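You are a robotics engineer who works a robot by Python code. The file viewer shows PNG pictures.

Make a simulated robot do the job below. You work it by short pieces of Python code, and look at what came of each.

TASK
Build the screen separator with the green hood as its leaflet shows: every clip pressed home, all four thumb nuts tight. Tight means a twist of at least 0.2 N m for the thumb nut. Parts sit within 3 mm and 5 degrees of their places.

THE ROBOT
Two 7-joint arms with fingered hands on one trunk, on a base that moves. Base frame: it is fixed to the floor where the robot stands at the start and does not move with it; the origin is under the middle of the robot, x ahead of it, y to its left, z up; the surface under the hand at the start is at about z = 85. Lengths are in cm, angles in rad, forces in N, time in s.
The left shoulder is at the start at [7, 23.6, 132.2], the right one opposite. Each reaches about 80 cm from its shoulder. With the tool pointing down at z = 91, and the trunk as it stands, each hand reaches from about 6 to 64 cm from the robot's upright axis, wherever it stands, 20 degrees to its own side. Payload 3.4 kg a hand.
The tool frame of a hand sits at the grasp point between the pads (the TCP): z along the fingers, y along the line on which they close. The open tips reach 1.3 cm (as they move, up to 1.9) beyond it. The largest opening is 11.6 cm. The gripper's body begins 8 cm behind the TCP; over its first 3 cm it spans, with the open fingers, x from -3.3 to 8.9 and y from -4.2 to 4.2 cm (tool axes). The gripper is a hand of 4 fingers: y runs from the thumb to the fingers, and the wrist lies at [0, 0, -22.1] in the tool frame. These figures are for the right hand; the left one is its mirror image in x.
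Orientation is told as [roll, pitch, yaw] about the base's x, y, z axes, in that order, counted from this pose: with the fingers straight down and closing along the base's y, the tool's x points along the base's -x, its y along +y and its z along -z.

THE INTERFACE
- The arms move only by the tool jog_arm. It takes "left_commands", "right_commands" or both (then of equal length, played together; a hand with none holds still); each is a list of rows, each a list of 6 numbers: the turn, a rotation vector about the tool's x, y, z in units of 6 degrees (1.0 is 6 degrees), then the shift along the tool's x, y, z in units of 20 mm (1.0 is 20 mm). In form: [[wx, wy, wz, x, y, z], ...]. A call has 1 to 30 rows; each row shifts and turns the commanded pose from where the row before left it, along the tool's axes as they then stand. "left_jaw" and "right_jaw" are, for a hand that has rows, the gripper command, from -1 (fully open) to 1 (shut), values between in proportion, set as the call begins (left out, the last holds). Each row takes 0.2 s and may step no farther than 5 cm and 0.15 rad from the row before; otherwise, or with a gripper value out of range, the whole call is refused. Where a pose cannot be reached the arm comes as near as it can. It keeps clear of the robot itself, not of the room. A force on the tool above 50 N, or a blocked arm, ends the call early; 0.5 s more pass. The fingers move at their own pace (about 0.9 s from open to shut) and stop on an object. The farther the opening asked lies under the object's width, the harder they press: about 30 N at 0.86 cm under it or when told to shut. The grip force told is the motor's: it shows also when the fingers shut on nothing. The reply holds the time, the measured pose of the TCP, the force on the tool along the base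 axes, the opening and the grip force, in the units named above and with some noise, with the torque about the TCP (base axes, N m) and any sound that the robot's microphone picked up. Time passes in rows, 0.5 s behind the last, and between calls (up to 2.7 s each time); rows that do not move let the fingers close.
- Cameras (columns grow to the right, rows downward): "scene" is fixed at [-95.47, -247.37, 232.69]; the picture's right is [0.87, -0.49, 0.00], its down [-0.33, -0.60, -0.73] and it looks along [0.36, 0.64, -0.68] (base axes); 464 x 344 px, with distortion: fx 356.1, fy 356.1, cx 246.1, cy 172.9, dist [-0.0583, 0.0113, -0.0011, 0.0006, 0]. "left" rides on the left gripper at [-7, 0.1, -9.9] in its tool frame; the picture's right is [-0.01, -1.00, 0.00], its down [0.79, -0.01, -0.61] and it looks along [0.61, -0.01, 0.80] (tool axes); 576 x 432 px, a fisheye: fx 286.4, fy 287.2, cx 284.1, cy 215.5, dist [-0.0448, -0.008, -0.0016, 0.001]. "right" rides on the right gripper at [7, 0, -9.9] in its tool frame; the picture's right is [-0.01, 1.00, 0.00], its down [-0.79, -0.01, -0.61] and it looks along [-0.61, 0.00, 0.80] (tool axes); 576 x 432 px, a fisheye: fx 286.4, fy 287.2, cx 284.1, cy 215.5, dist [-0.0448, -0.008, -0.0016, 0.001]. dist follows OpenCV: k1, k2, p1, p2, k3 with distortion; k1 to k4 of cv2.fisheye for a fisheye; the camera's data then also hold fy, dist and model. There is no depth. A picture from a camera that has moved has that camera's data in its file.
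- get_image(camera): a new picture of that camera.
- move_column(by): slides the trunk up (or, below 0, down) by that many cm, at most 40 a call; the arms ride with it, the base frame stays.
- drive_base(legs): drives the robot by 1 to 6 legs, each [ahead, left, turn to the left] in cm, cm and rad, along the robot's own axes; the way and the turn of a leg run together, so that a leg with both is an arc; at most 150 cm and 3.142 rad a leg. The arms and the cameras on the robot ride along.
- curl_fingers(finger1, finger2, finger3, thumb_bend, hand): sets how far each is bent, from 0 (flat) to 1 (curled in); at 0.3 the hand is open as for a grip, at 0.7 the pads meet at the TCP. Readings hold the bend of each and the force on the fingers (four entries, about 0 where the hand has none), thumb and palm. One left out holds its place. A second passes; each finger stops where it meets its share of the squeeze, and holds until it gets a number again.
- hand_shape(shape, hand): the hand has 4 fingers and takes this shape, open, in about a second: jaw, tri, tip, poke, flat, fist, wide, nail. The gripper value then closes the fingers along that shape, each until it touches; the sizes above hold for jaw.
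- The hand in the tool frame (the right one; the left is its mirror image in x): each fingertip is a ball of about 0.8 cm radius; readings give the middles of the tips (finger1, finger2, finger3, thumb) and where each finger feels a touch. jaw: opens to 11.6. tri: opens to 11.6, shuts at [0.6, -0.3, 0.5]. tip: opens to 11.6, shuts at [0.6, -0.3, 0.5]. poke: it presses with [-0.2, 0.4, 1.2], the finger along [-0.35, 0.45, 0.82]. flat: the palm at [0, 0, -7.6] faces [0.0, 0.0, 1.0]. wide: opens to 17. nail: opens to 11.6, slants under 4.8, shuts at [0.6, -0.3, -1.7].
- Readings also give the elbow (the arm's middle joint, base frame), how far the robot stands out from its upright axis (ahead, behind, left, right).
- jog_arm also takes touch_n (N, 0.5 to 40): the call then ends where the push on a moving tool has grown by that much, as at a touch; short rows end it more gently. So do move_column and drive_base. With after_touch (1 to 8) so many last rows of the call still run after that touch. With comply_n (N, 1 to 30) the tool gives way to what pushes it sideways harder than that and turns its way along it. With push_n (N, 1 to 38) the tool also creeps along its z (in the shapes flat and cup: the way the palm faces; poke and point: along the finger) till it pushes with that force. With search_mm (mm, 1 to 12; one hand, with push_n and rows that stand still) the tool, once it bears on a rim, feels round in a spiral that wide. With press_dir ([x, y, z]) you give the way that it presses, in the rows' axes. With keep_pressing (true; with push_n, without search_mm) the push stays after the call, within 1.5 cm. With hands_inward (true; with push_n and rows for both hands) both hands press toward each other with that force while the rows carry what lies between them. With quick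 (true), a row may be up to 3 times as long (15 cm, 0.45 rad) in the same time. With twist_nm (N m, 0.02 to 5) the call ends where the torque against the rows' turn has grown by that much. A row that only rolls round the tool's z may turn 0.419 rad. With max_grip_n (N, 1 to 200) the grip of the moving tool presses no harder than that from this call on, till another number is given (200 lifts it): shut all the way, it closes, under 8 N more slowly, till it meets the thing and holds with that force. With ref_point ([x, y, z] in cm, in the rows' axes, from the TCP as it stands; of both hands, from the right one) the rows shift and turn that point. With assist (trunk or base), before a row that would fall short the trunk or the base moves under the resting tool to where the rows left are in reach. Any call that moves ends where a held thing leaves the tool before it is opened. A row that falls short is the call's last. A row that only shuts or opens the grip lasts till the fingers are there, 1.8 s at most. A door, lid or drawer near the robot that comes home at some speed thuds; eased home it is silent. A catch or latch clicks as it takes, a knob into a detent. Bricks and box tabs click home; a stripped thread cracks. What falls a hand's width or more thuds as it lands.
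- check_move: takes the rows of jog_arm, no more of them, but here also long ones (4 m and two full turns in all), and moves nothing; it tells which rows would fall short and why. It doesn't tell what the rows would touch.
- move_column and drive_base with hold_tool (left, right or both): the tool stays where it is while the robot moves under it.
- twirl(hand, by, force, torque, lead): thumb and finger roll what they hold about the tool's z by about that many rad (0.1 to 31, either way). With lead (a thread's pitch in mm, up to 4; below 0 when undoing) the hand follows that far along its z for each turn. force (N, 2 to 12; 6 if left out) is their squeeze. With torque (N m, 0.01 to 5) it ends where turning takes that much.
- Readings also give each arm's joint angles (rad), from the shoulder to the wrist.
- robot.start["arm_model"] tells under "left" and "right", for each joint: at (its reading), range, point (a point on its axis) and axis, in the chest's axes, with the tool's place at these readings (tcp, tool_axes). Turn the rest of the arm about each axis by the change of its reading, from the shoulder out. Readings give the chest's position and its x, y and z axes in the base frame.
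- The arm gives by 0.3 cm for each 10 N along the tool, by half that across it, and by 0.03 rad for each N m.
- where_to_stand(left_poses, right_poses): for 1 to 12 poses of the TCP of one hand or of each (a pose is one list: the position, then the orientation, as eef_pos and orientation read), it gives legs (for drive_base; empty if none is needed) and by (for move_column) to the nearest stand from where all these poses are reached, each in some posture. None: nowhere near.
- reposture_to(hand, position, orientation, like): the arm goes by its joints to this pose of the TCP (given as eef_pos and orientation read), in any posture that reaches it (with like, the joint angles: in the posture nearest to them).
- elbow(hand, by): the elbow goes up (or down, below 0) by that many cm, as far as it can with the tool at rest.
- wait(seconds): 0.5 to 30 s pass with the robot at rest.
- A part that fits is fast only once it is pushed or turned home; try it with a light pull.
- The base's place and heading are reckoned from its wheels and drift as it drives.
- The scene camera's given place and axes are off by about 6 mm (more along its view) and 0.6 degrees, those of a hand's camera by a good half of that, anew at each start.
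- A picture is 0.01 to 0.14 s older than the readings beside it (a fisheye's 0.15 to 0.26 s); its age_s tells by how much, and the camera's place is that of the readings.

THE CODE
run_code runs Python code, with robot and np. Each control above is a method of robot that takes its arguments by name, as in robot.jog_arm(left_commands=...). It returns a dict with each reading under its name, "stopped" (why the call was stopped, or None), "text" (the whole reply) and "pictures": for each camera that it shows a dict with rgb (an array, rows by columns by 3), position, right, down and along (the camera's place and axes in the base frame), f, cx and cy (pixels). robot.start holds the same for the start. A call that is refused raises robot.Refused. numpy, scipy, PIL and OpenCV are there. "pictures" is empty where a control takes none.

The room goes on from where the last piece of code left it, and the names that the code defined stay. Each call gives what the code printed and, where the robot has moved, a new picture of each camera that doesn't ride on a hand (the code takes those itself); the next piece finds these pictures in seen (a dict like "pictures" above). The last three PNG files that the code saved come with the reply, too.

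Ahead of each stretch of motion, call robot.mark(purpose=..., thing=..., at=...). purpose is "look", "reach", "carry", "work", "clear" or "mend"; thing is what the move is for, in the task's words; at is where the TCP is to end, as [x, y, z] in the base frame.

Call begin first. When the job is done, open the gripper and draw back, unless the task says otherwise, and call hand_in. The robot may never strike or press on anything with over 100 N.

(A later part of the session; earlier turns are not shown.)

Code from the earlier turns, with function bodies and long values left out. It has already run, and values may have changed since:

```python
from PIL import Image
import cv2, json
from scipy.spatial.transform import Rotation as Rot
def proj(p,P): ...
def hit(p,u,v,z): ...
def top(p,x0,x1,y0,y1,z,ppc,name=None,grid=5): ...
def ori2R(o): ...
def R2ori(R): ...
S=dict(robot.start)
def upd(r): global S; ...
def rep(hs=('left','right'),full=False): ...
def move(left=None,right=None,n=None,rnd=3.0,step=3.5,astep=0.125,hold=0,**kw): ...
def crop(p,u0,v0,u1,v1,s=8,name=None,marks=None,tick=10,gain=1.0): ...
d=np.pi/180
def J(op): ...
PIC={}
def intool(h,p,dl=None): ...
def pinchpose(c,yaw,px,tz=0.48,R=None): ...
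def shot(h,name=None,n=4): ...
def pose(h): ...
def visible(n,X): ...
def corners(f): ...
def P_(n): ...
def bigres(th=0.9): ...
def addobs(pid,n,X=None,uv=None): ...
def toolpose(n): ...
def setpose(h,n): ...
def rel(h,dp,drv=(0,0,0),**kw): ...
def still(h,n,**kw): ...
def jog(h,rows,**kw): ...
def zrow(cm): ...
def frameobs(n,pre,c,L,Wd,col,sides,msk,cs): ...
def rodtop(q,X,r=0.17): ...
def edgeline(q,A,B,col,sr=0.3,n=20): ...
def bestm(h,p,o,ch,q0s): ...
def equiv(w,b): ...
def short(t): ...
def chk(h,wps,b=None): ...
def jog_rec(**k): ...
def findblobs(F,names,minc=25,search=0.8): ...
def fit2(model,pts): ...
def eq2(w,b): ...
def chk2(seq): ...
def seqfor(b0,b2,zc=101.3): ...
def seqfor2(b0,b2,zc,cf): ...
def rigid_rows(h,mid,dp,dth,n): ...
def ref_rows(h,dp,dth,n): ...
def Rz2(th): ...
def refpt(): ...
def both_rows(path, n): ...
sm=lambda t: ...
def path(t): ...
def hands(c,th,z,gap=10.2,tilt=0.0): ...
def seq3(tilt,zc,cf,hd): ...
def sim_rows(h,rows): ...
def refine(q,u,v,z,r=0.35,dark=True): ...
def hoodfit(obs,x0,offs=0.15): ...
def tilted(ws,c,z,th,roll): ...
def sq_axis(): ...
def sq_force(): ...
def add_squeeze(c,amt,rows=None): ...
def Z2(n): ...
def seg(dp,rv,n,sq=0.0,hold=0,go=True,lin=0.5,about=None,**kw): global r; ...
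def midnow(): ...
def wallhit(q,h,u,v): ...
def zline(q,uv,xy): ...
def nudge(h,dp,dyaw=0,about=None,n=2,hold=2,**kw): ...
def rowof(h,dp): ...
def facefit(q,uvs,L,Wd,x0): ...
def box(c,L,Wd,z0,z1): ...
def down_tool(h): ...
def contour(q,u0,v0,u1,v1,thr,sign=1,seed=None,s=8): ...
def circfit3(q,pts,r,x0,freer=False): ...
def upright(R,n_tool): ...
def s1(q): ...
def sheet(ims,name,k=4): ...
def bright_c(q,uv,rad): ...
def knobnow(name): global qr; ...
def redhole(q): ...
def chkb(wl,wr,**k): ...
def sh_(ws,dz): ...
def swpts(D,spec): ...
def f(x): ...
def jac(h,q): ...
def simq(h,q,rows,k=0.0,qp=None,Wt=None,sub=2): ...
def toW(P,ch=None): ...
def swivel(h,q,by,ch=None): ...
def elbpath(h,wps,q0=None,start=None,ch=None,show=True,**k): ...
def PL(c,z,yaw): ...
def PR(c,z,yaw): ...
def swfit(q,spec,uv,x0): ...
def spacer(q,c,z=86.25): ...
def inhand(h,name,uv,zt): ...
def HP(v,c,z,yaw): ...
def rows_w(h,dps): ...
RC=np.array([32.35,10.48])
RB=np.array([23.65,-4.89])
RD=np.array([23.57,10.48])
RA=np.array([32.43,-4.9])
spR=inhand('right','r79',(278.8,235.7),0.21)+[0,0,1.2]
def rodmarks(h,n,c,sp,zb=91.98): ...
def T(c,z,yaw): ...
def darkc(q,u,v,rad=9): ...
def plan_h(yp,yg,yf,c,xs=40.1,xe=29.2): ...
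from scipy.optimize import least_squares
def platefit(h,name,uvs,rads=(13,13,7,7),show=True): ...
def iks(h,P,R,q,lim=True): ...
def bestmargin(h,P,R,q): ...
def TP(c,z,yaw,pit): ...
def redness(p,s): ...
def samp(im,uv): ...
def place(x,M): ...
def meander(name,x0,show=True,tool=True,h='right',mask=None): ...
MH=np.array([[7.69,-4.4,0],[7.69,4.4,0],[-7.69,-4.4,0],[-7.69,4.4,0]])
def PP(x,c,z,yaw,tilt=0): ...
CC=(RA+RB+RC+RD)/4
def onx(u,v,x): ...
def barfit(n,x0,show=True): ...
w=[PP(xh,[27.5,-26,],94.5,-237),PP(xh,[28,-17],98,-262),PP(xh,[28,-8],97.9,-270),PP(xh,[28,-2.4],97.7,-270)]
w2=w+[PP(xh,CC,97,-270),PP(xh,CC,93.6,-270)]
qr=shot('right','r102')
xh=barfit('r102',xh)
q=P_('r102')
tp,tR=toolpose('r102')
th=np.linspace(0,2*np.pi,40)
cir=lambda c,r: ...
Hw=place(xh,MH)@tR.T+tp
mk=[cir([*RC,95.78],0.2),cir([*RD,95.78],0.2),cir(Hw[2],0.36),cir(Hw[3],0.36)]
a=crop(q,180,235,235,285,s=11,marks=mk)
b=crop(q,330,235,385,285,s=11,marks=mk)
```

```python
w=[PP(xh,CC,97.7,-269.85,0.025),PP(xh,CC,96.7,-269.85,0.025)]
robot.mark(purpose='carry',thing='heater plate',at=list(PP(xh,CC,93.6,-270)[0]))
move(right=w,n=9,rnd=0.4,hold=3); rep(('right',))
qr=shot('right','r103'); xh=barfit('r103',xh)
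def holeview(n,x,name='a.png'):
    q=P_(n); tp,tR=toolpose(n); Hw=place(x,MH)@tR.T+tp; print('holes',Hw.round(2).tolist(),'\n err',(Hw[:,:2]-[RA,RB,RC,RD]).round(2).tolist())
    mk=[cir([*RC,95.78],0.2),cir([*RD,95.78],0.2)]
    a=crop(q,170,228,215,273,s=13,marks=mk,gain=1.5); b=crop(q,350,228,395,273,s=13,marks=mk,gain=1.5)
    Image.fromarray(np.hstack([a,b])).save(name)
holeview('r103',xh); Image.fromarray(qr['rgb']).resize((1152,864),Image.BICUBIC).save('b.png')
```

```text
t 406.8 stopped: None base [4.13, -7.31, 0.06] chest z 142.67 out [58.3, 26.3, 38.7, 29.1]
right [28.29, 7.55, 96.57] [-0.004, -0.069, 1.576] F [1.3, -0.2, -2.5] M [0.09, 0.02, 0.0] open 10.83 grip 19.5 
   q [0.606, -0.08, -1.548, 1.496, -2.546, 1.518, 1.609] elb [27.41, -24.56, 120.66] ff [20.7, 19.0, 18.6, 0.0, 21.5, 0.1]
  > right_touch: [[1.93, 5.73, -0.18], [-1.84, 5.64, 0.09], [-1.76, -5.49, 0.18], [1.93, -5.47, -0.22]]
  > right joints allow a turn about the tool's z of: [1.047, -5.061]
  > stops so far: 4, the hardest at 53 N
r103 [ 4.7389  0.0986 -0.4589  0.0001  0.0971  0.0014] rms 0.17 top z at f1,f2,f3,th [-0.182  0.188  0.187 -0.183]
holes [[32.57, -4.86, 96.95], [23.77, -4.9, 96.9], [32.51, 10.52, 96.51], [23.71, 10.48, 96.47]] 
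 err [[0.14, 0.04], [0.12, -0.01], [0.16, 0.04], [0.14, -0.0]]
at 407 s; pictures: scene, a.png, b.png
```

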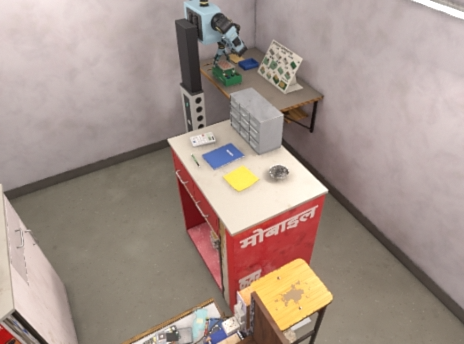

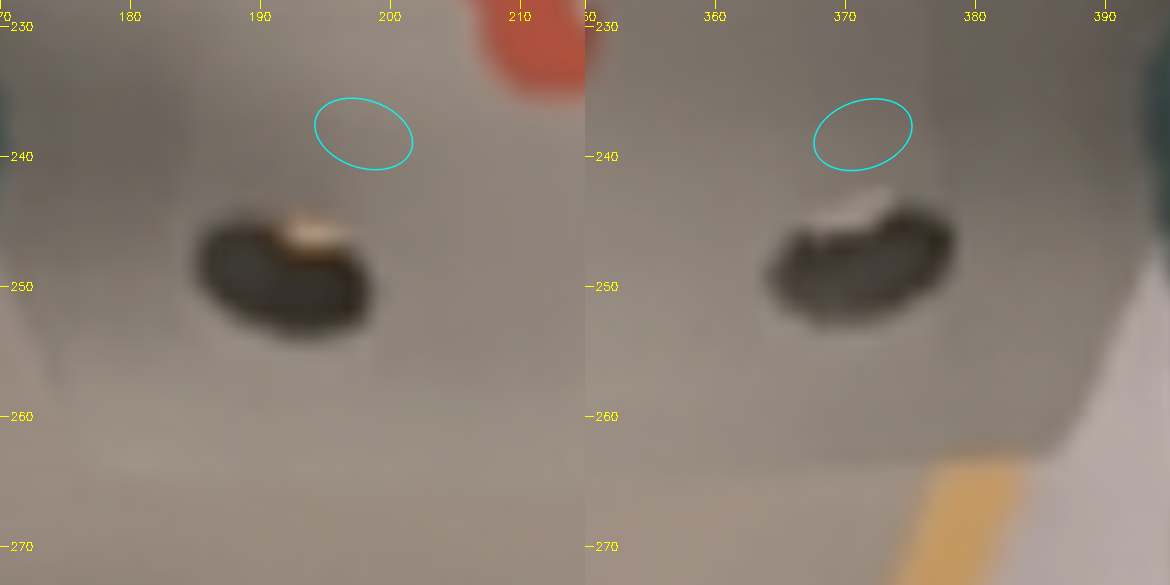

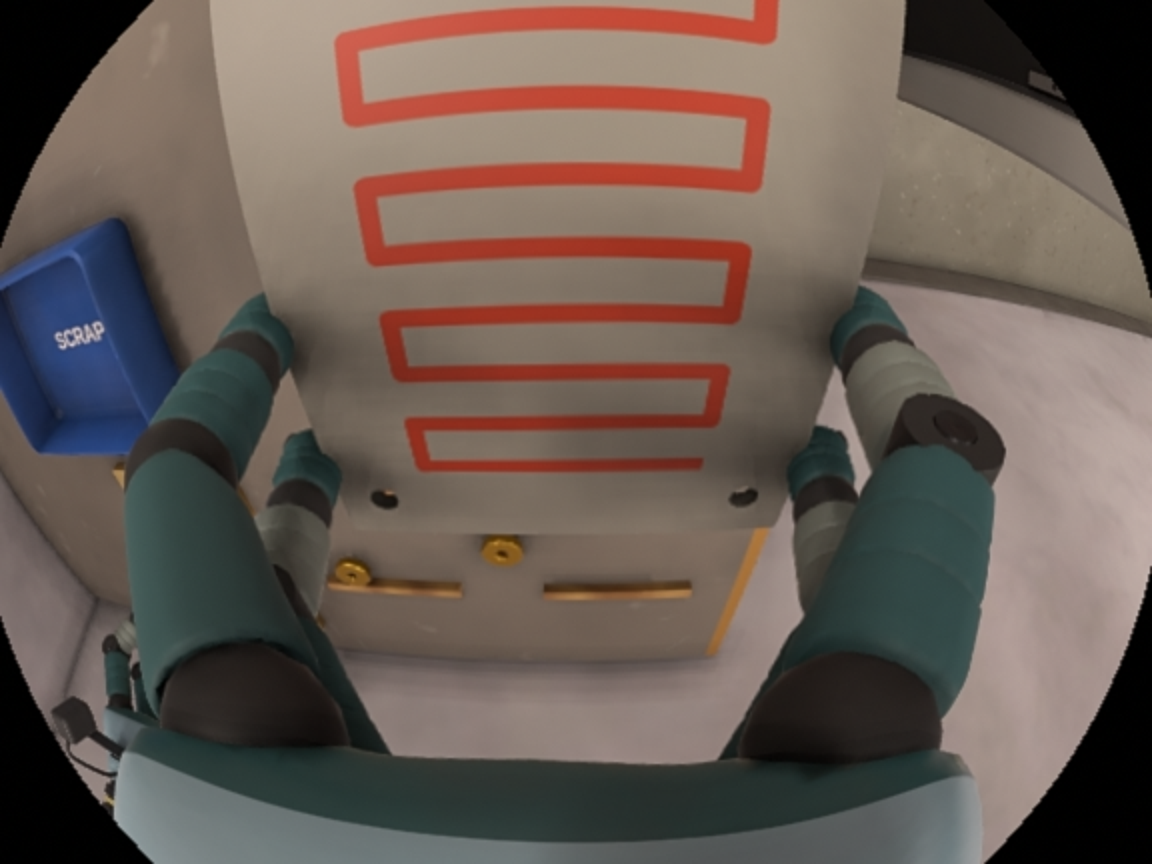

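```python
def align(n1,n2,x0,x1,y0,y1,z=85.6,ppc=20):
    A=top(P_(n1),x0,x1,y0,y1,z,ppc,grid=0).astype(np.float32); B=top(P_(n2),x0,x1,y0,y1,z,ppc,grid=0).astype(np.float32)
    f=lambda im:(im[...,0]-im[...,2])/(im.sum(2)+30); Wm=np.eye(2,3,dtype=np.float32)
    cc,Wm=cv2.findTransformECC(f(A),f(B),Wm,cv2.MOTION_TRANSLATION,(3,100,1e-5),None,5); return np.round([-Wm[1,2]/ppc,-Wm[0,2]/ppc],2),round(cc,3)
print(align('r102','r103',29.5,34.5,25,29.5,85.6),align('r102','r103',18.5,31,30,34,85.4),align('r102','r103',34,46,28,34,85.5))
print(toolpose('r102')[0],R2ori(toolpose('r102')[1]),toolpose('r103')[0],R2ori(toolpose('r103')[1]))
```

```text
(array([-0.  ,  0.15], dtype=float32), 0.991) (array([-0.04,  0.11], dtype=float32), 0.988) (array([-0.  ,  0.15], dtype=float32), 0.987)
[27.92935133  2.46213484 97.58165513] [-0.00447033 -0.10768501  1.57429929] [28.21104406  7.57119006 96.57444882] [-0.00489125 -0.06867724  1.5770277 ]
at 407 s; pictures: none, as the robot has not moved
```

```python
jog('right',rows_w('right',[[-0.14,0.02,-0.1],[0,0,-0.15],[0,0,-0.15],[0,0,-0.15],[0,0,-0.2],[0,0,-0.2],[0,0,-0.2],[0,0,-0.2],[0,0,0]]),touch_n=3); rep(('right',))
qr=shot('right','r104'); xh=barfit('r104',xh); holeview('r104',xh); print(align('r102','r104',18.5,31,30,34,85.4))
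```

```text
t 408.9 stopped: None base [4.14, -7.31, 0.06] chest z 142.67 out [58.3, 26.3, 38.7, 29.1]
right [27.97, 7.57, 95.35] [-0.002, -0.069, 1.576] F [1.3, 0.4, -2.4] M [0.11, 0.0, 0.01] open 10.83 grip 20.1 
   q [0.593, -0.086, -1.562, 1.461, -2.557, 1.485, 1.604] elb [27.25, -24.46, 120.62] ff [20.1, 18.6, 18.7, 0.0, 21.9, 0.1]
  > right_touch: [[1.92, 5.73, -0.21], [-1.78, 5.63, 0.31], [-1.89, -5.53, 0.08], [1.9, -5.54, -0.2]]
  > right joints allow a turn about the tool's z of: [0.873, -4.887]
  > stops so far: 4, the hardest at 53 N
r104 [ 4.7416  0.0835 -0.4115 -0.0002  0.0928  0.0018] rms 0.12 top z at f1,f2,f3,th [-0.148  0.205  0.208 -0.146]
holes [[32.3, -4.92, 95.65], [23.5, -4.94, 95.62], [32.26, 10.46, 95.28], [23.46, 10.43, 95.25]] 
 err [[-0.13, -0.02], [-0.15, -0.05], [-0.09, -0.02], [-0.11, -0.05]]
(array([-0.07, -0.11], dtype=float32), 0.992)
at 409 s; pictures: scene, a.png
```

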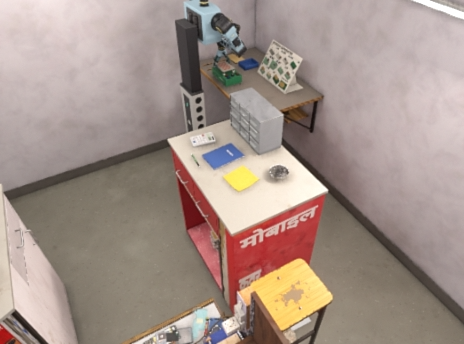

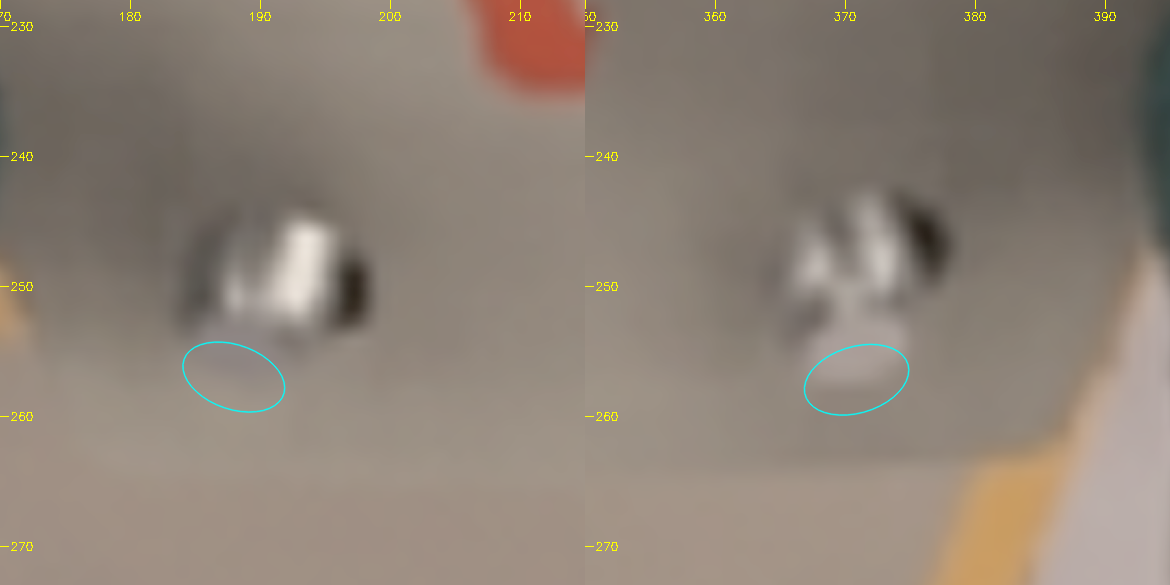

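```python
pr,Rr=pose('right'); cw=pr+Rr@xh[:3]
move(right=[PP(xh,cw[:2]+[0.05,0.02],93.55,-269.85,0.005)],n=6,hold=1,touch_n=4); rep(('right',))
qr=shot('right','r105'); xh=barfit('r105',xh); holeview('r105',xh); Image.fromarray(qr['rgb']).resize((1152,864),Image.BICUBIC).save('b.png')
```

```text
t 410.7 stopped: stopped in row 7 (right hand): the force on the tool changed by as much as was asked; the commanded pose now lies on the row's line, as far along as the tool got base [4.13, -7.31, 0.06] chest z 142.66 out [58.3, 26.3, 38.7, 29.0]
right [28.14, 7.57, 93.98] [0.006, -0.084, 1.576] F [-1.4, -0.1, -1.3] M [0.02, 0.03, 0.05] open 10.57 grip 20.2 
   q [0.581, -0.08, -1.567, 1.421, -2.557, 1.428, 1.581] elb [26.73, -24.78, 120.25] ff [20.7, 19.4, 17.4, 0.0, 22.1, 0.0]
  > right_touch: [[1.88, 5.65, -0.21], [-1.89, 5.66, 0.14], [-1.93, -5.58, 0.06], [1.92, -5.54, -0.17]]
  > right joints allow a turn about the tool's z of: [0.873, -4.887]
  > stops so far: 4, the hardest at 53 N
  > stopped in row 7 (right hand): the force on the tool changed by as much as was asked; the commanded pose now lies on the row's line, as far along as the tool got
r105 [ 4.8118  0.0598 -0.445   0.0038  0.082   0.0041] rms 0.17 top z at f1,f2,f3,th [-0.186  0.126  0.086 -0.226]
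holes [[32.49, -4.94, 93.91], [23.69, -4.96, 93.94], [32.47, 10.44, 93.96], [23.67, 10.42, 93.98]] 
 err [[0.06, -0.04], [0.04, -0.07], [0.12, -0.04], [0.1, -0.06]]
at 411 s; pictures: scene, a.png, b.png
```

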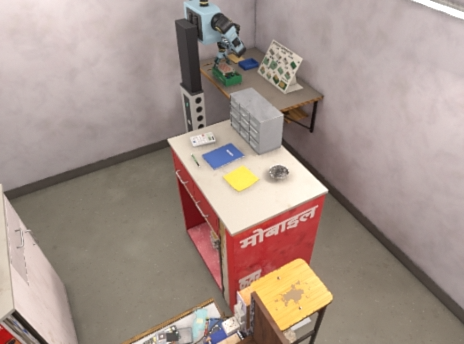

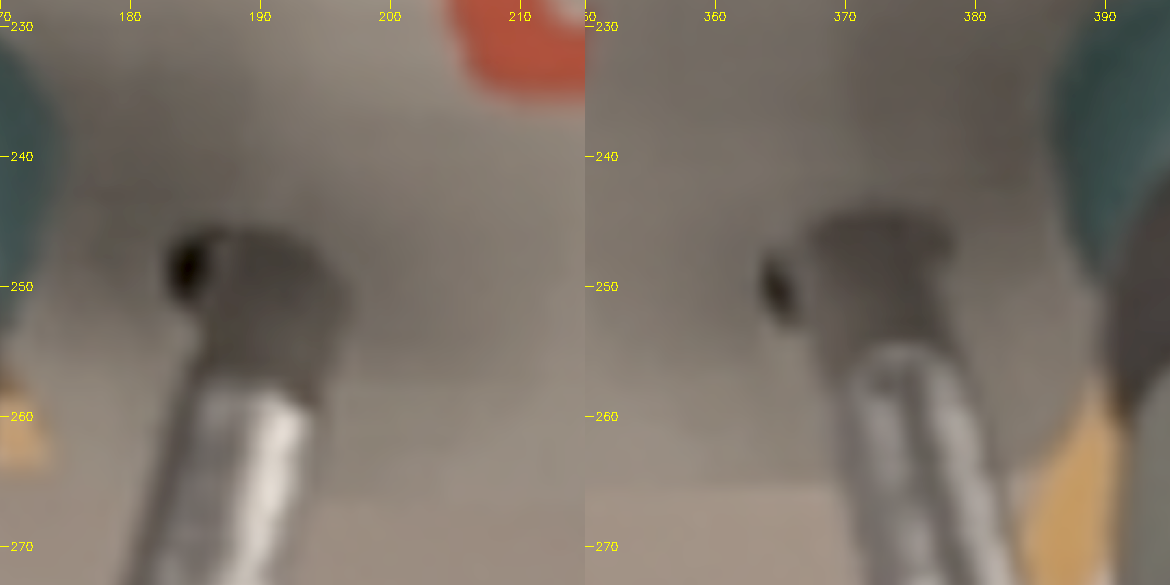

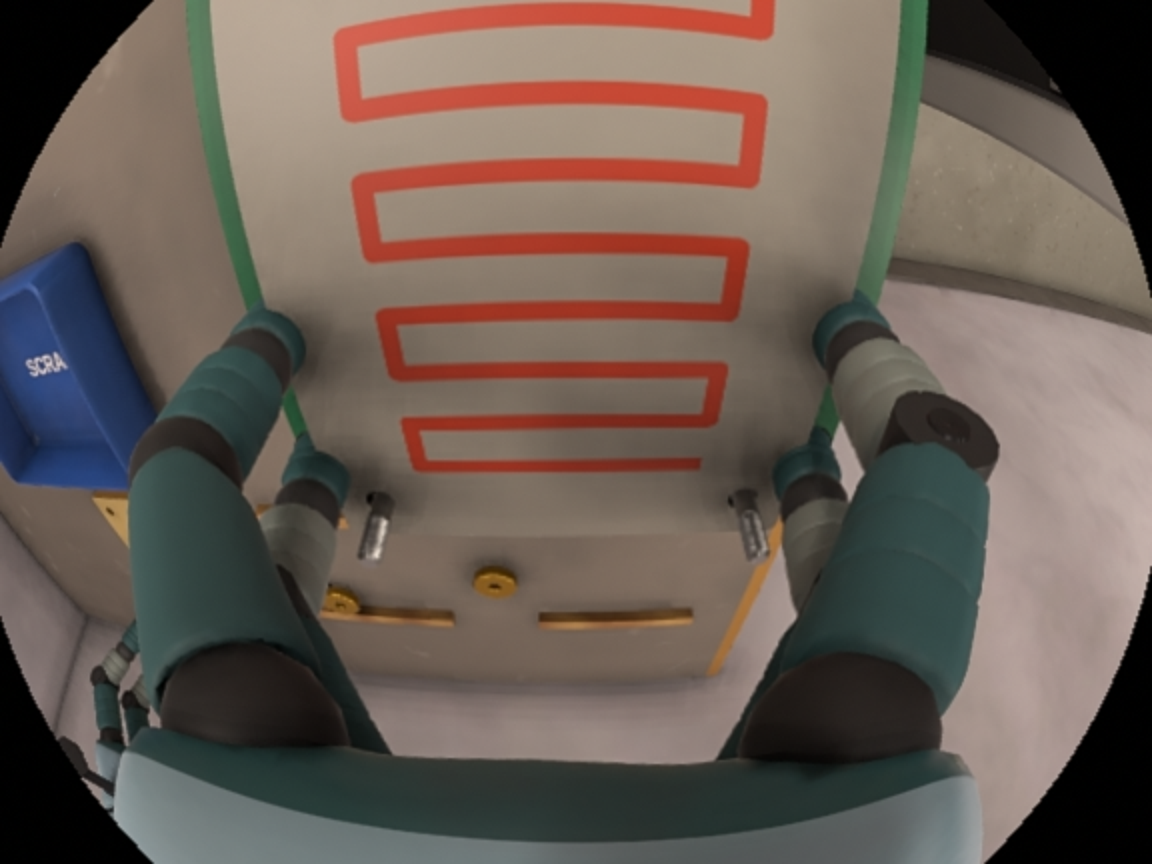

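```python
robot.mark(purpose='clear',thing='heater plate',at=[28.1,7.0,98.5])
jog('right',rows_w('right',[[-0.03,0,-0.15],[0,0,0],[0,0,0.8],[0,-0.3,1.8],[0,-0.6,2.0]]),right_jaw=1-13/8.5,max_grip_n=200); rep(('right',))
qr=shot('right','r106'); Image.fromarray(qr['rgb']).resize((1152,864),Image.BICUBIC).save('b.png')
tp,tR=toolpose('r106'); Rp=ori2R([0,0,-269.85*d]); x0=np.r_[tR.T@(np.r_[CC,93.58]-tp),Rot.from_matrix(tR.T@Rp).as_rotvec()]
x=barfit('r106',x0); print((place(x,MH)@tR.T+tp).round(2))
```

```text
t 412.2 stopped: None base [4.13, -7.31, 0.06] chest z 142.67 out [58.3, 26.3, 38.7, 28.9]
right [28.13, 6.68, 98.41] [0.002, -0.087, 1.575] F [-0.4, -0.2, 0.9] M [0.01, 0.01, 0.0] open 12.91 grip 0.0 
   q [0.62, -0.035, -1.531, 1.592, -2.525, 1.553, 1.625] elb [28.25, -25.69, 120.68] ff [0.0, 0.0, 0.0, 0.0, 0.0, 0.0]
  > right joints allow a turn about the tool's z of: [1.571, -5.061]
  > stops so far: 4, the hardest at 53 N
r106 [ 4.3617  0.0399  3.6843 -0.0027  0.0855  0.004 ] rms 0.12 top z at f1,f2,f3,th [3.88  4.205 4.237 3.911]
[[32.48 -5.06 94.28]
 [23.68 -5.06 94.33]
 [32.48 10.32 94.29]
 [23.68 10.32 94.33]]
at 412 s; pictures: scene, b.png
```

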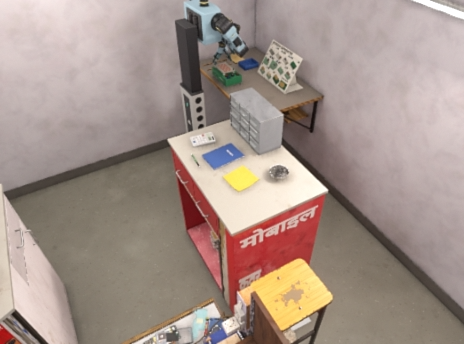

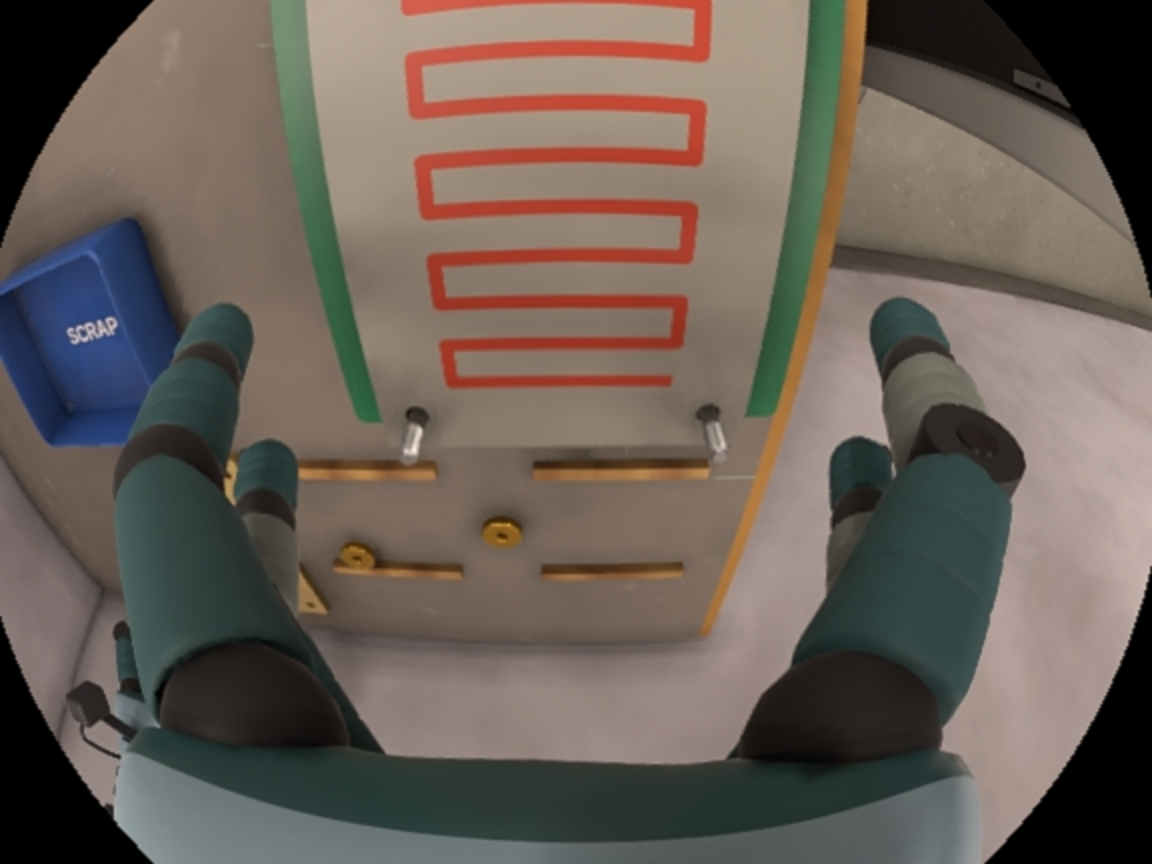

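```python
qr=shot('right','r106'); tp,tR=toolpose('r106'); print(tp)
x=barfit('r106',x); print((place(x,MH)@tR.T+tp).round(2))
q=P_('r106'); mk=[cir([*RC,95.78],0.2),cir([*RD,95.78],0.2),cir([*RC,93.58],0.36),cir([*RD,93.58],0.36)]
a=crop(q,180,190,235,245,s=11,marks=mk); b=crop(q,330,190,385,245,s=11,marks=mk)
Image.fromarray(np.hstack([a,b])).save('a.png')
```

```text
[28.11080367  6.66173715 98.35151498]
r106 [ 4.362   0.0398  3.6837 -0.0027  0.0855  0.004 ] rms 0.12 top z at f1,f2,f3,th [3.879 4.204 4.237 3.911]
[[32.48 -5.06 94.28]
 [23.68 -5.06 94.33]
 [32.48 10.32 94.29]
 [23.68 10.32 94.33]]
at 412 s; pictures: a.png
```

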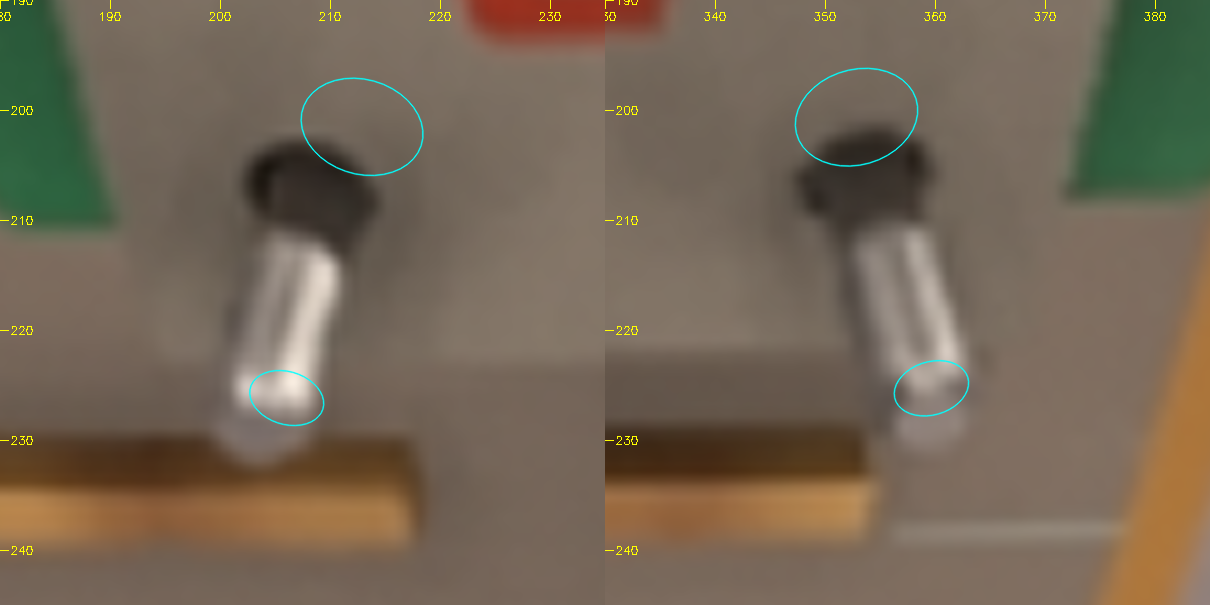

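```python
def above(n,x,uvs):
    qt=intool('right',PIC[n][2]); Rp=Rot.from_rotvec(x[3:]).as_matrix(); out=[]
    for k,uv in zip((2,3),uvs):
        r_=least_squares(lambda s:proj(qt,place(x,np.array([MH[k]+[0,s[1],-s[0]]])))[0]-uv,[2,0]); out.append(r_.x.round(2))
    return out
print(above('r106',x,[(204,229.5),(359.5,228)]))
q=P_('r105'); a=crop(q,165,235,220,290,s=11); b=crop(q,350,235,405,290,s=11); Image.fromarray(np.hstack([a,b])).save('a.png')
```

```text
[array([1.92, 0.13]), array([1.83, 0.  ])]
at 412 s; pictures: a.png
```

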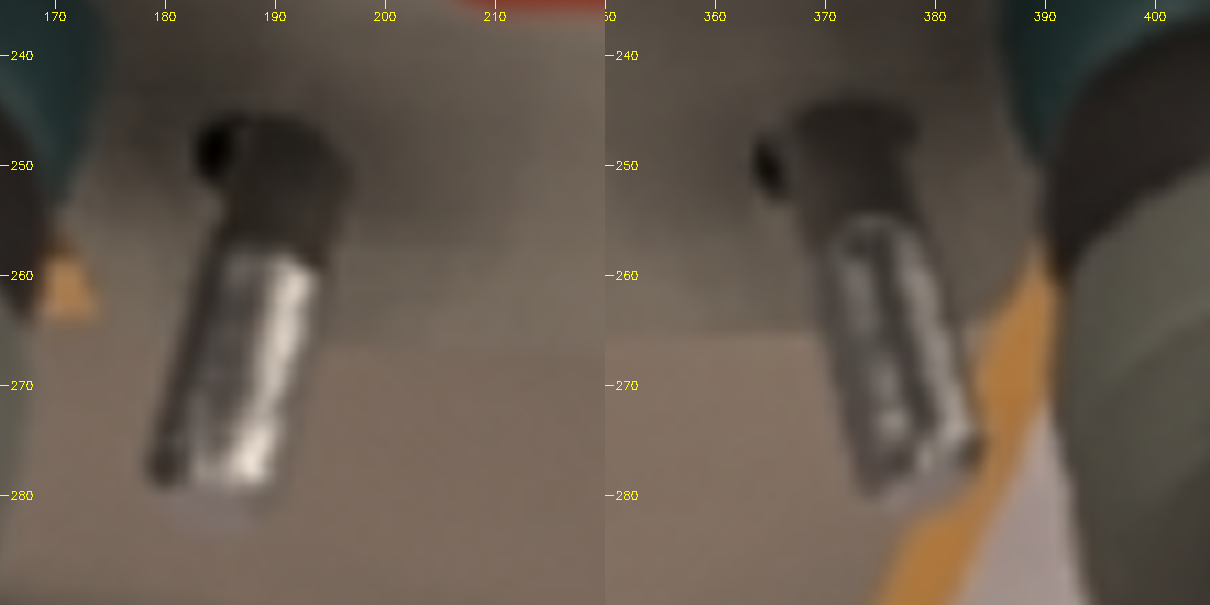

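```python
for n,c,top_uv,sp_uv in (('r76',RB,(279.3,211.8),(280,186.5)),('l87',RC,(278.5,206.3),(279.5,181.5))):
    q=P_(n); tp,tR=toolpose(n); s=spR if n[0]=='r' else np.array([1.91,0.02,1.44]); cc=(tp+tR@s)[:2]
    zz=[least_squares(lambda z:proj(q,np.array([cc[0],cc[1],z[0]]))[1]-uv[1],[94]).x[0] for uv in (top_uv,sp_uv)]; print(n,cc.round(2),np.round(zz,2),round(zz[0]-zz[1],2))
a=crop(P_('r76'),255,155,305,225,s=11); b=crop(P_('l87'),255,150,305,220,s=11); Image.fromarray(np.hstack([a,b])).save('a.png')
```

```text
r76 [23.63 -5.01] [95.69 93.3 ] 2.39
l87 [32.4  10.44] [95.78 93.24] 2.54
at 412 s; pictures: a.png
```

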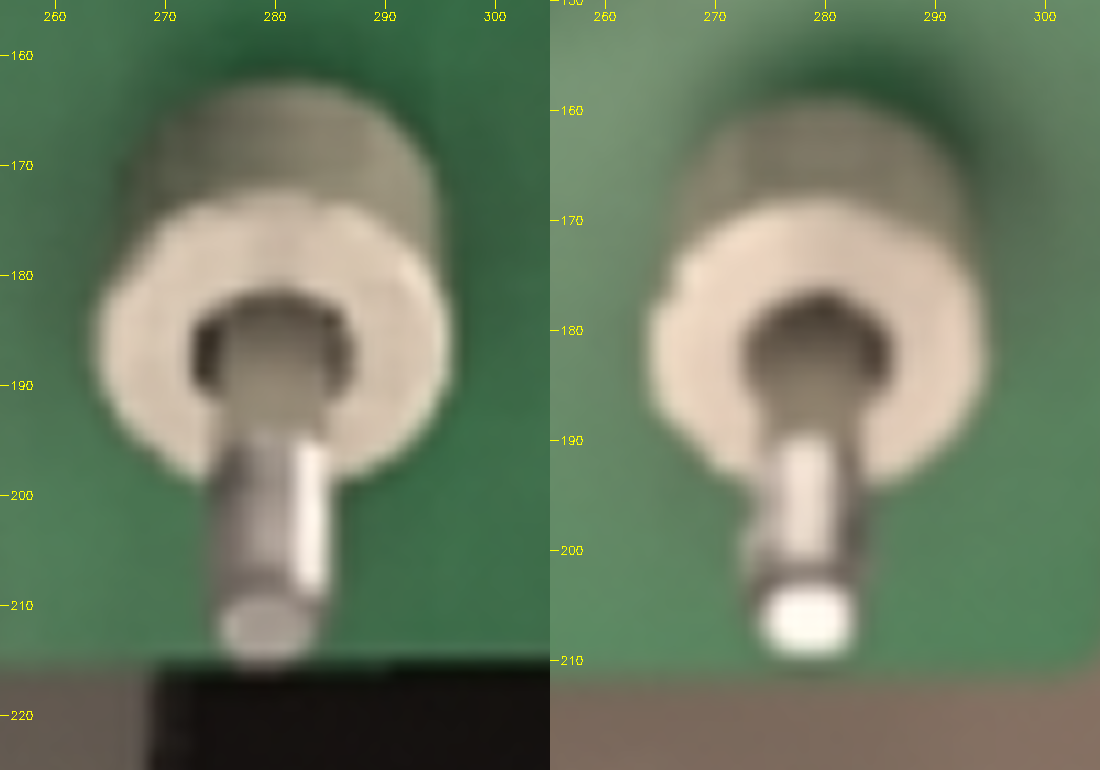

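```python
TC=np.array([53.58,29.98]); N3=np.array([22.45,-41.85])
def PR1(c,z,yaw): return pinchpose([c[0],c[1],z],yaw*d,1.9,0.47)
def PL1(c,z,yaw): return pinchpose([c[0],c[1],z],yaw*d,-1.9,0.47)
pr,Rr=pose('right')
wr=[T([28,-8],99.3,-245),T([25,-28],96,-205),PR1(N3,91.5,-180),PR1(N3,88.3,-180)]
wl=[T(TC,89,-88.25),T(TC,87.3,-88.25)]
print(chkb(wl,wr)); elbpath('right',wr); elbpath('left',wl)
robot.mark(purpose='reach',thing='top plate, thumb nut',at=[TC[0],TC[1],86.2])
upd(robot.hand_shape(shape='wide',hand='left')); upd(robot.hand_shape(shape='tip',hand='right'))
move(left=wl,right=wr,hold=3,left_jaw=1-12.3/8.5,right_jaw=J(3.7)); rep()
ql=shot('left','l96'); qr=shot('right','r107')
Image.fromarray(np.hstack([ql['rgb'],qr['rgb']])).save('a.png')
```

```text
(17, 'every row is in reach')
  elbow max y -25.6 end [ 17.1 -56.8 137.1] q [ 0.77  1.43 -2.15  2.06 -2.8   0.62 -0.14] margin 0.06 j5
  elbow max y 25.0 end [ 26.1  24.  121.9] q [ 0.58  0.24 -0.11  0.66  0.28 -1.24 -0.16] margin 0.57 j6
t 418.8 stopped: None base [4.13, -7.31, 0.06] chest z 142.71 out [59.7, 26.3, 38.1, 57.1]
left [53.69, 29.78, 87.42] [-0.001, 0.002, -1.542] F [1.3, 0.3, 0.3] M [-0.03, -0.02, 0.01] open 12.2 grip 0.0 
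   q [0.581, 0.241, -0.113, 0.656, 0.278, -1.241, -0.161] elb [26.27, 24.25, 122.11] ff [0.0, 0.0, 0.0, 0.0, 0.0, 0.0]
right [20.69, -41.72, 88.82] [0.001, 0.0, -3.142] F [-0.1, 1.1, -0.6] M [-0.01, 0.01, 0.02] open 3.72 grip 0.1 
   q [0.684, 1.436, -2.051, 2.068, -2.789, 0.634, -0.168] elb [16.83, -57.25, 137.21] ff [0.0, 0.0, 0.0, 0.1, 0.0, 0.0]
  > left joints allow a turn about the tool's z of: [2.967, -3.316]
  > right joints allow a turn about the tool's z of: [3.142, -2.967]
  > stops so far: 4, the hardest at 53 N
at 419 s; pictures: scene, a.png
```

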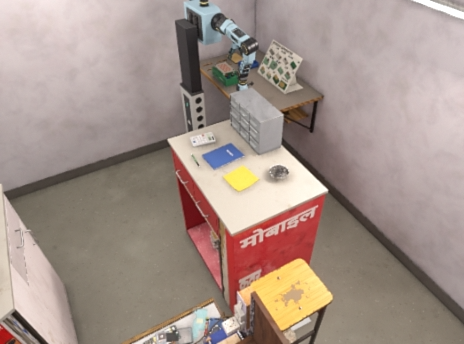

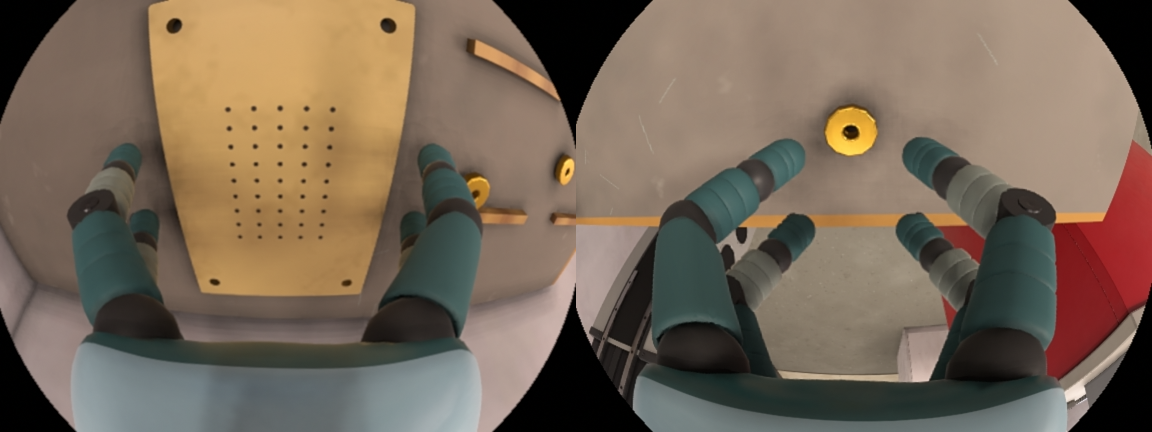

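```python
xt,Ut=platefit('left','l96',[(174,25),(388,25),(214.5,282),(346.5,283)],rads=(12,12,7,7)); tp,tR=toolpose('l96'); print(tp,tp+tR@xt[:3])
def nutfit(q,c,z,show=None,r0=1.22):
    # outline of the top face by rays on the rectified picture
    ppc=40; im=top(q,c[0]-2,c[0]+2,c[1]-2,c[1]+2,z,ppc,grid=0).astype(float); return im
q=P_('r107'); u=darkc(q,275.5,133,9)[0]; print(u,hit(q,*u,85.85))
im=top(q,20.4,24.4,-43.8,-39.8,85.85,150,grid=1); a=crop(q,240,95,310,165,s=600/70)
Image.fromarray(np.hstack([im,a[:600,:600]])).save('a.png')
```

```text
l96 centre [ 0.22 -0.06  1.71] rot [-0.0022 -0.0002 -0.0015] res 0.1 uv [[173.7, 25.4], [387.9, 25.1], [214.3, 281.6], [346.3, 282.6]]
[53.62176095 29.70685089 87.34527922] [53.55151062 29.92665493 85.63445018]
[274.64497276 131.75540058] [ 22.52210759 -41.63446896  85.85      ]
at 419 s; pictures: a.png
```

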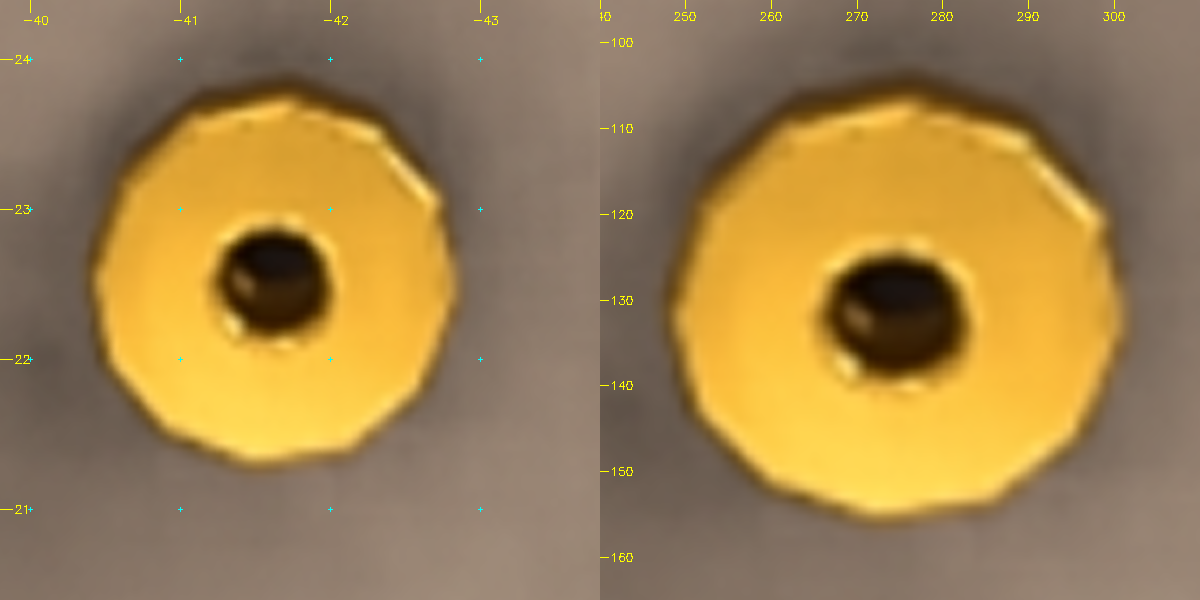

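```python
TC=np.array([53.55,29.93]); N3=np.array([22.52,-41.63])
robot.mark(purpose='reach',thing='top plate, thumb nut',at=[TC[0],TC[1],86.1])
move(left=[T(TC,86.1,-88.3)],right=[PR1(N3,87,-167),PR1(N3,86.05,-167)],n=5,rnd=0.3,hold=1); rep()
still('left',3,push_n=12)
still('left',5,push_n=12,left_jaw=1,max_grip_n=14); rep(('left',)); print(S['left_fingertips'])
ql=shot('left','l97'); qr=shot('right','r108')
xt,Ut=platefit('left','l97',proj(intool('left',PIC['l97'][2]),place(np.array([0,0,0.55,0,0,0]),MH*[-1,-1,1])),rads=(13,13,7,7))
Image.fromarray(np.hstack([ql['rgb'],qr['rgb']])).save('a.png')
```

```text
t 420.3 stopped: None base [4.13, -7.31, 0.06] chest z 142.69 out [59.7, 26.3, 38.6, 56.6]
left [53.5, 30.1, 86.04] [0.001, 0.002, -1.542] F [0.7, -0.6, -0.4] M [-0.02, 0.01, -0.04] open 12.2 grip 0.1 
   q [0.642, 0.23, -0.117, 0.506, 0.276, -1.155, -0.188] elb [27.48, 23.62, 123.18] ff [0.0, 0.0, 0.1, 0.0, 0.0, 0.0]
right [20.8, -42.01, 86.38] [-0.005, 0.003, -2.917] F [0.0, -0.2, 3.4] M [-0.1, -0.01, -0.02] open 3.75 grip 0.0 
   q [0.665, 1.354, -2.066, 1.958, -2.817, 0.578, -0.335] elb [17.89, -56.28, 135.4] ff [2.0, 2.2, 0.2, 0.0, 0.0, 0.0]
  > right_touch: [[1.82, 2.94, 1.36], [-1.88, 2.79, 1.42], -, -]
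  > left joints allow a turn about the tool's z of: [2.967, -3.316]
  > right joints allow a turn about the tool's z of: [3.491, -2.793]
  > stops so far: 4, the hardest at 53 N
t 423.2 stopped: None base [4.13, -7.31, 0.06] chest z 142.84 out [59.0, 26.3, 38.5, 56.7]
left [53.75, 30.02, 86.13] [0.001, 0.004, -1.544] F [2.2, -0.4, 11.8] M [0.02, 0.05, 0.0] open 10.96 grip 13.6 
   q [0.675, 0.223, -0.119, 0.449, 0.274, -1.129, -0.197] elb [28.23, 23.41, 123.54] ff [14.3, 14.2, 14.5, 0.1, 13.8, 0.1]
  > left_touch: [[-1.86, 5.73, 0.5], [1.98, 5.65, 0.51], [1.83, -5.93, 0.62], [-1.88, -5.8, 0.52]]
  > right_touch: [[1.78, 2.84, 1.43], [-1.9, 2.9, 1.42], -, -]
  > left joints allow a turn about the tool's z of: [2.793, -3.316]
  > stops so far: 4, the hardest at 53 N
[[-1.93, 6.04, 0.54], [1.81, 6.05, 0.49], [1.9, -6.19, 0.49], [-1.87, -6.16, 0.53]]
l97 centre [-0.05 -0.04  0.42] rot [ 0.0038 -0.0012 -0.0004] res 0.11 uv [[161.4, 19.7], [399.7, 19.3], [210.0, 294.0], [349.5, 295.8]]
at 423 s; pictures: scene, a.png
```

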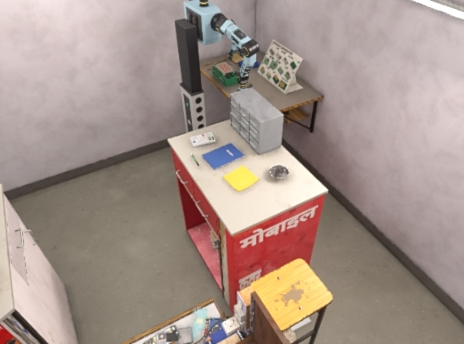

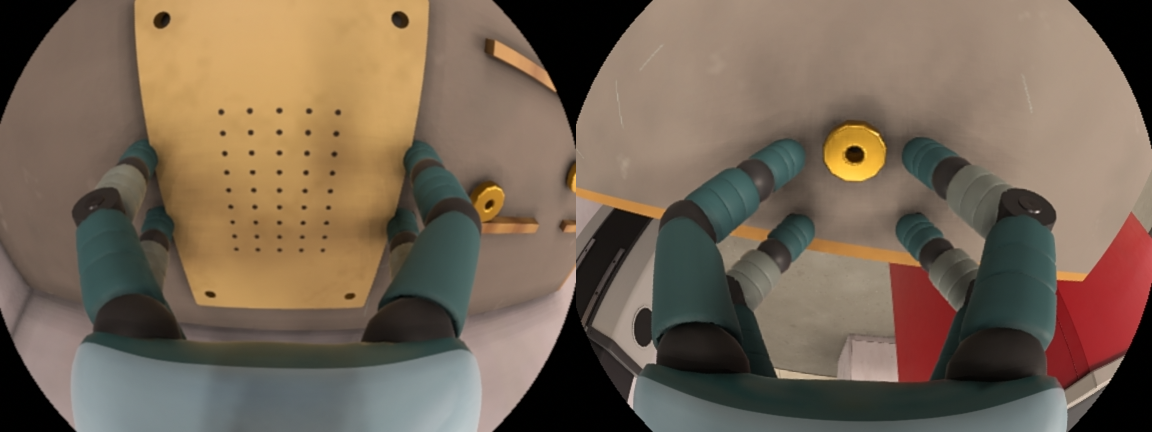

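```python
still('right',4,push_n=3,right_jaw=1,max_grip_n=8); rep(('right',)); print(S['right_fingertips'])
robot.mark(purpose='carry',thing='top plate, thumb nut',at=[53.6,30,87.5])
upd(robot.jog_arm(left_commands=rows_w('left',[[0,0,0.3],[0,0,0.4],[0,0,0.5],[0,0,0.6],[0,0,0],[0,0,0],[0,0,0]]),right_commands=rows_w('right',[[0,0,0.4],[0,0,0.6],[0,0,0.8],[0,0,0.8],[0,0,0],[0,0,0],[0,0,0]]))); rep()
ql=shot('left','l98'); qr=shot('right','r109')
xt,Ut=platefit('left','l98',Ut,rads=(13,13,7,7))
Image.fromarray(np.hstack([ql['rgb'],qr['rgb']])).save('a.png'); crop(qr,220,105,340,205,s=8,name='b.png');
```

```text
t 425.2 stopped: None base [4.13, -7.31, 0.06] chest z 142.7 out [59.0, 26.3, 38.5, 56.7]
right [20.75, -42.02, 86.35] [-0.006, 0.001, -2.917] F [-0.5, -0.7, 0.4] M [-0.01, 0.0, 0.0] open 1.5 grip 7.9 
   q [0.665, 1.353, -2.066, 1.96, -2.813, 0.583, -0.339] elb [18.17, -56.58, 135.24] ff [6.1, 0.0, 0.1, 0.0, 6.0, 0.0]
  > left_touch: [[-1.89, 5.72, 0.6], [1.92, 5.55, 0.48], [1.81, -5.81, 0.57], [-1.91, -5.68, 0.52]]
  > right_touch: [[1.76, 1.3, 0.43], -, -, [2.0, -1.26, 0.34]]
  > right joints allow a turn about the tool's z of: [3.491, -2.793]
  > stops so far: 4, the hardest at 53 N
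[[1.96, 1.89, 0.42], [-1.92, 0.48, 0.45], [-1.99, -0.63, 0.36], [1.94, -1.79, 0.38]]
t 426.9 stopped: None base [4.13, -7.31, 0.06] chest z 142.7 out [58.6, 26.3, 38.4, 57.1]
left [53.5, 29.98, 87.61] [-0.001, 0.003, -1.543] F [-0.5, 0.2, -4.7] M [0.02, 0.0, 0.0] open 10.96 grip 14.0 
   q [0.562, 0.248, -0.108, 0.695, 0.279, -1.26, -0.159] elb [25.88, 24.04, 121.7] ff [13.1, 14.1, 13.0, 0.0, 13.9, 0.0]
right [20.86, -41.9, 88.99] [-0.007, 0.0, -2.917] F [0.3, -0.6, 0.6] M [0.0, 0.03, -0.02] open 1.53 grip 8.2 
   q [0.691, 1.442, -2.058, 2.065, -2.782, 0.621, -0.401] elb [16.84, -57.05, 137.31] ff [6.0, 0.0, 0.0, 0.0, 6.1, 0.0]
  > left_touch: [[-1.89, 5.46, 0.42], [1.87, 5.54, 0.39], [1.85, -5.72, 0.51], [-1.9, -5.71, 0.42]]
  > right_touch: [[1.69, 1.13, 0.41], -, -, [1.94, -1.12, 0.44]]
  > left joints allow a turn about the tool's z of: [2.967, -3.491]
  > right joints allow a turn about the tool's z of: [3.491, -2.618]
  > stops so far: 4, the hardest at 53 N
l98 centre [-0.05 -0.07  0.47] rot [ 0.0042 -0.0018 -0.0002] res 0.18 uv [[162.6, 19.7], [399.9, 19.5], [210.4, 293.3], [349.7, 295.1]]
at 427 s; pictures: scene, a.png, b.png
```

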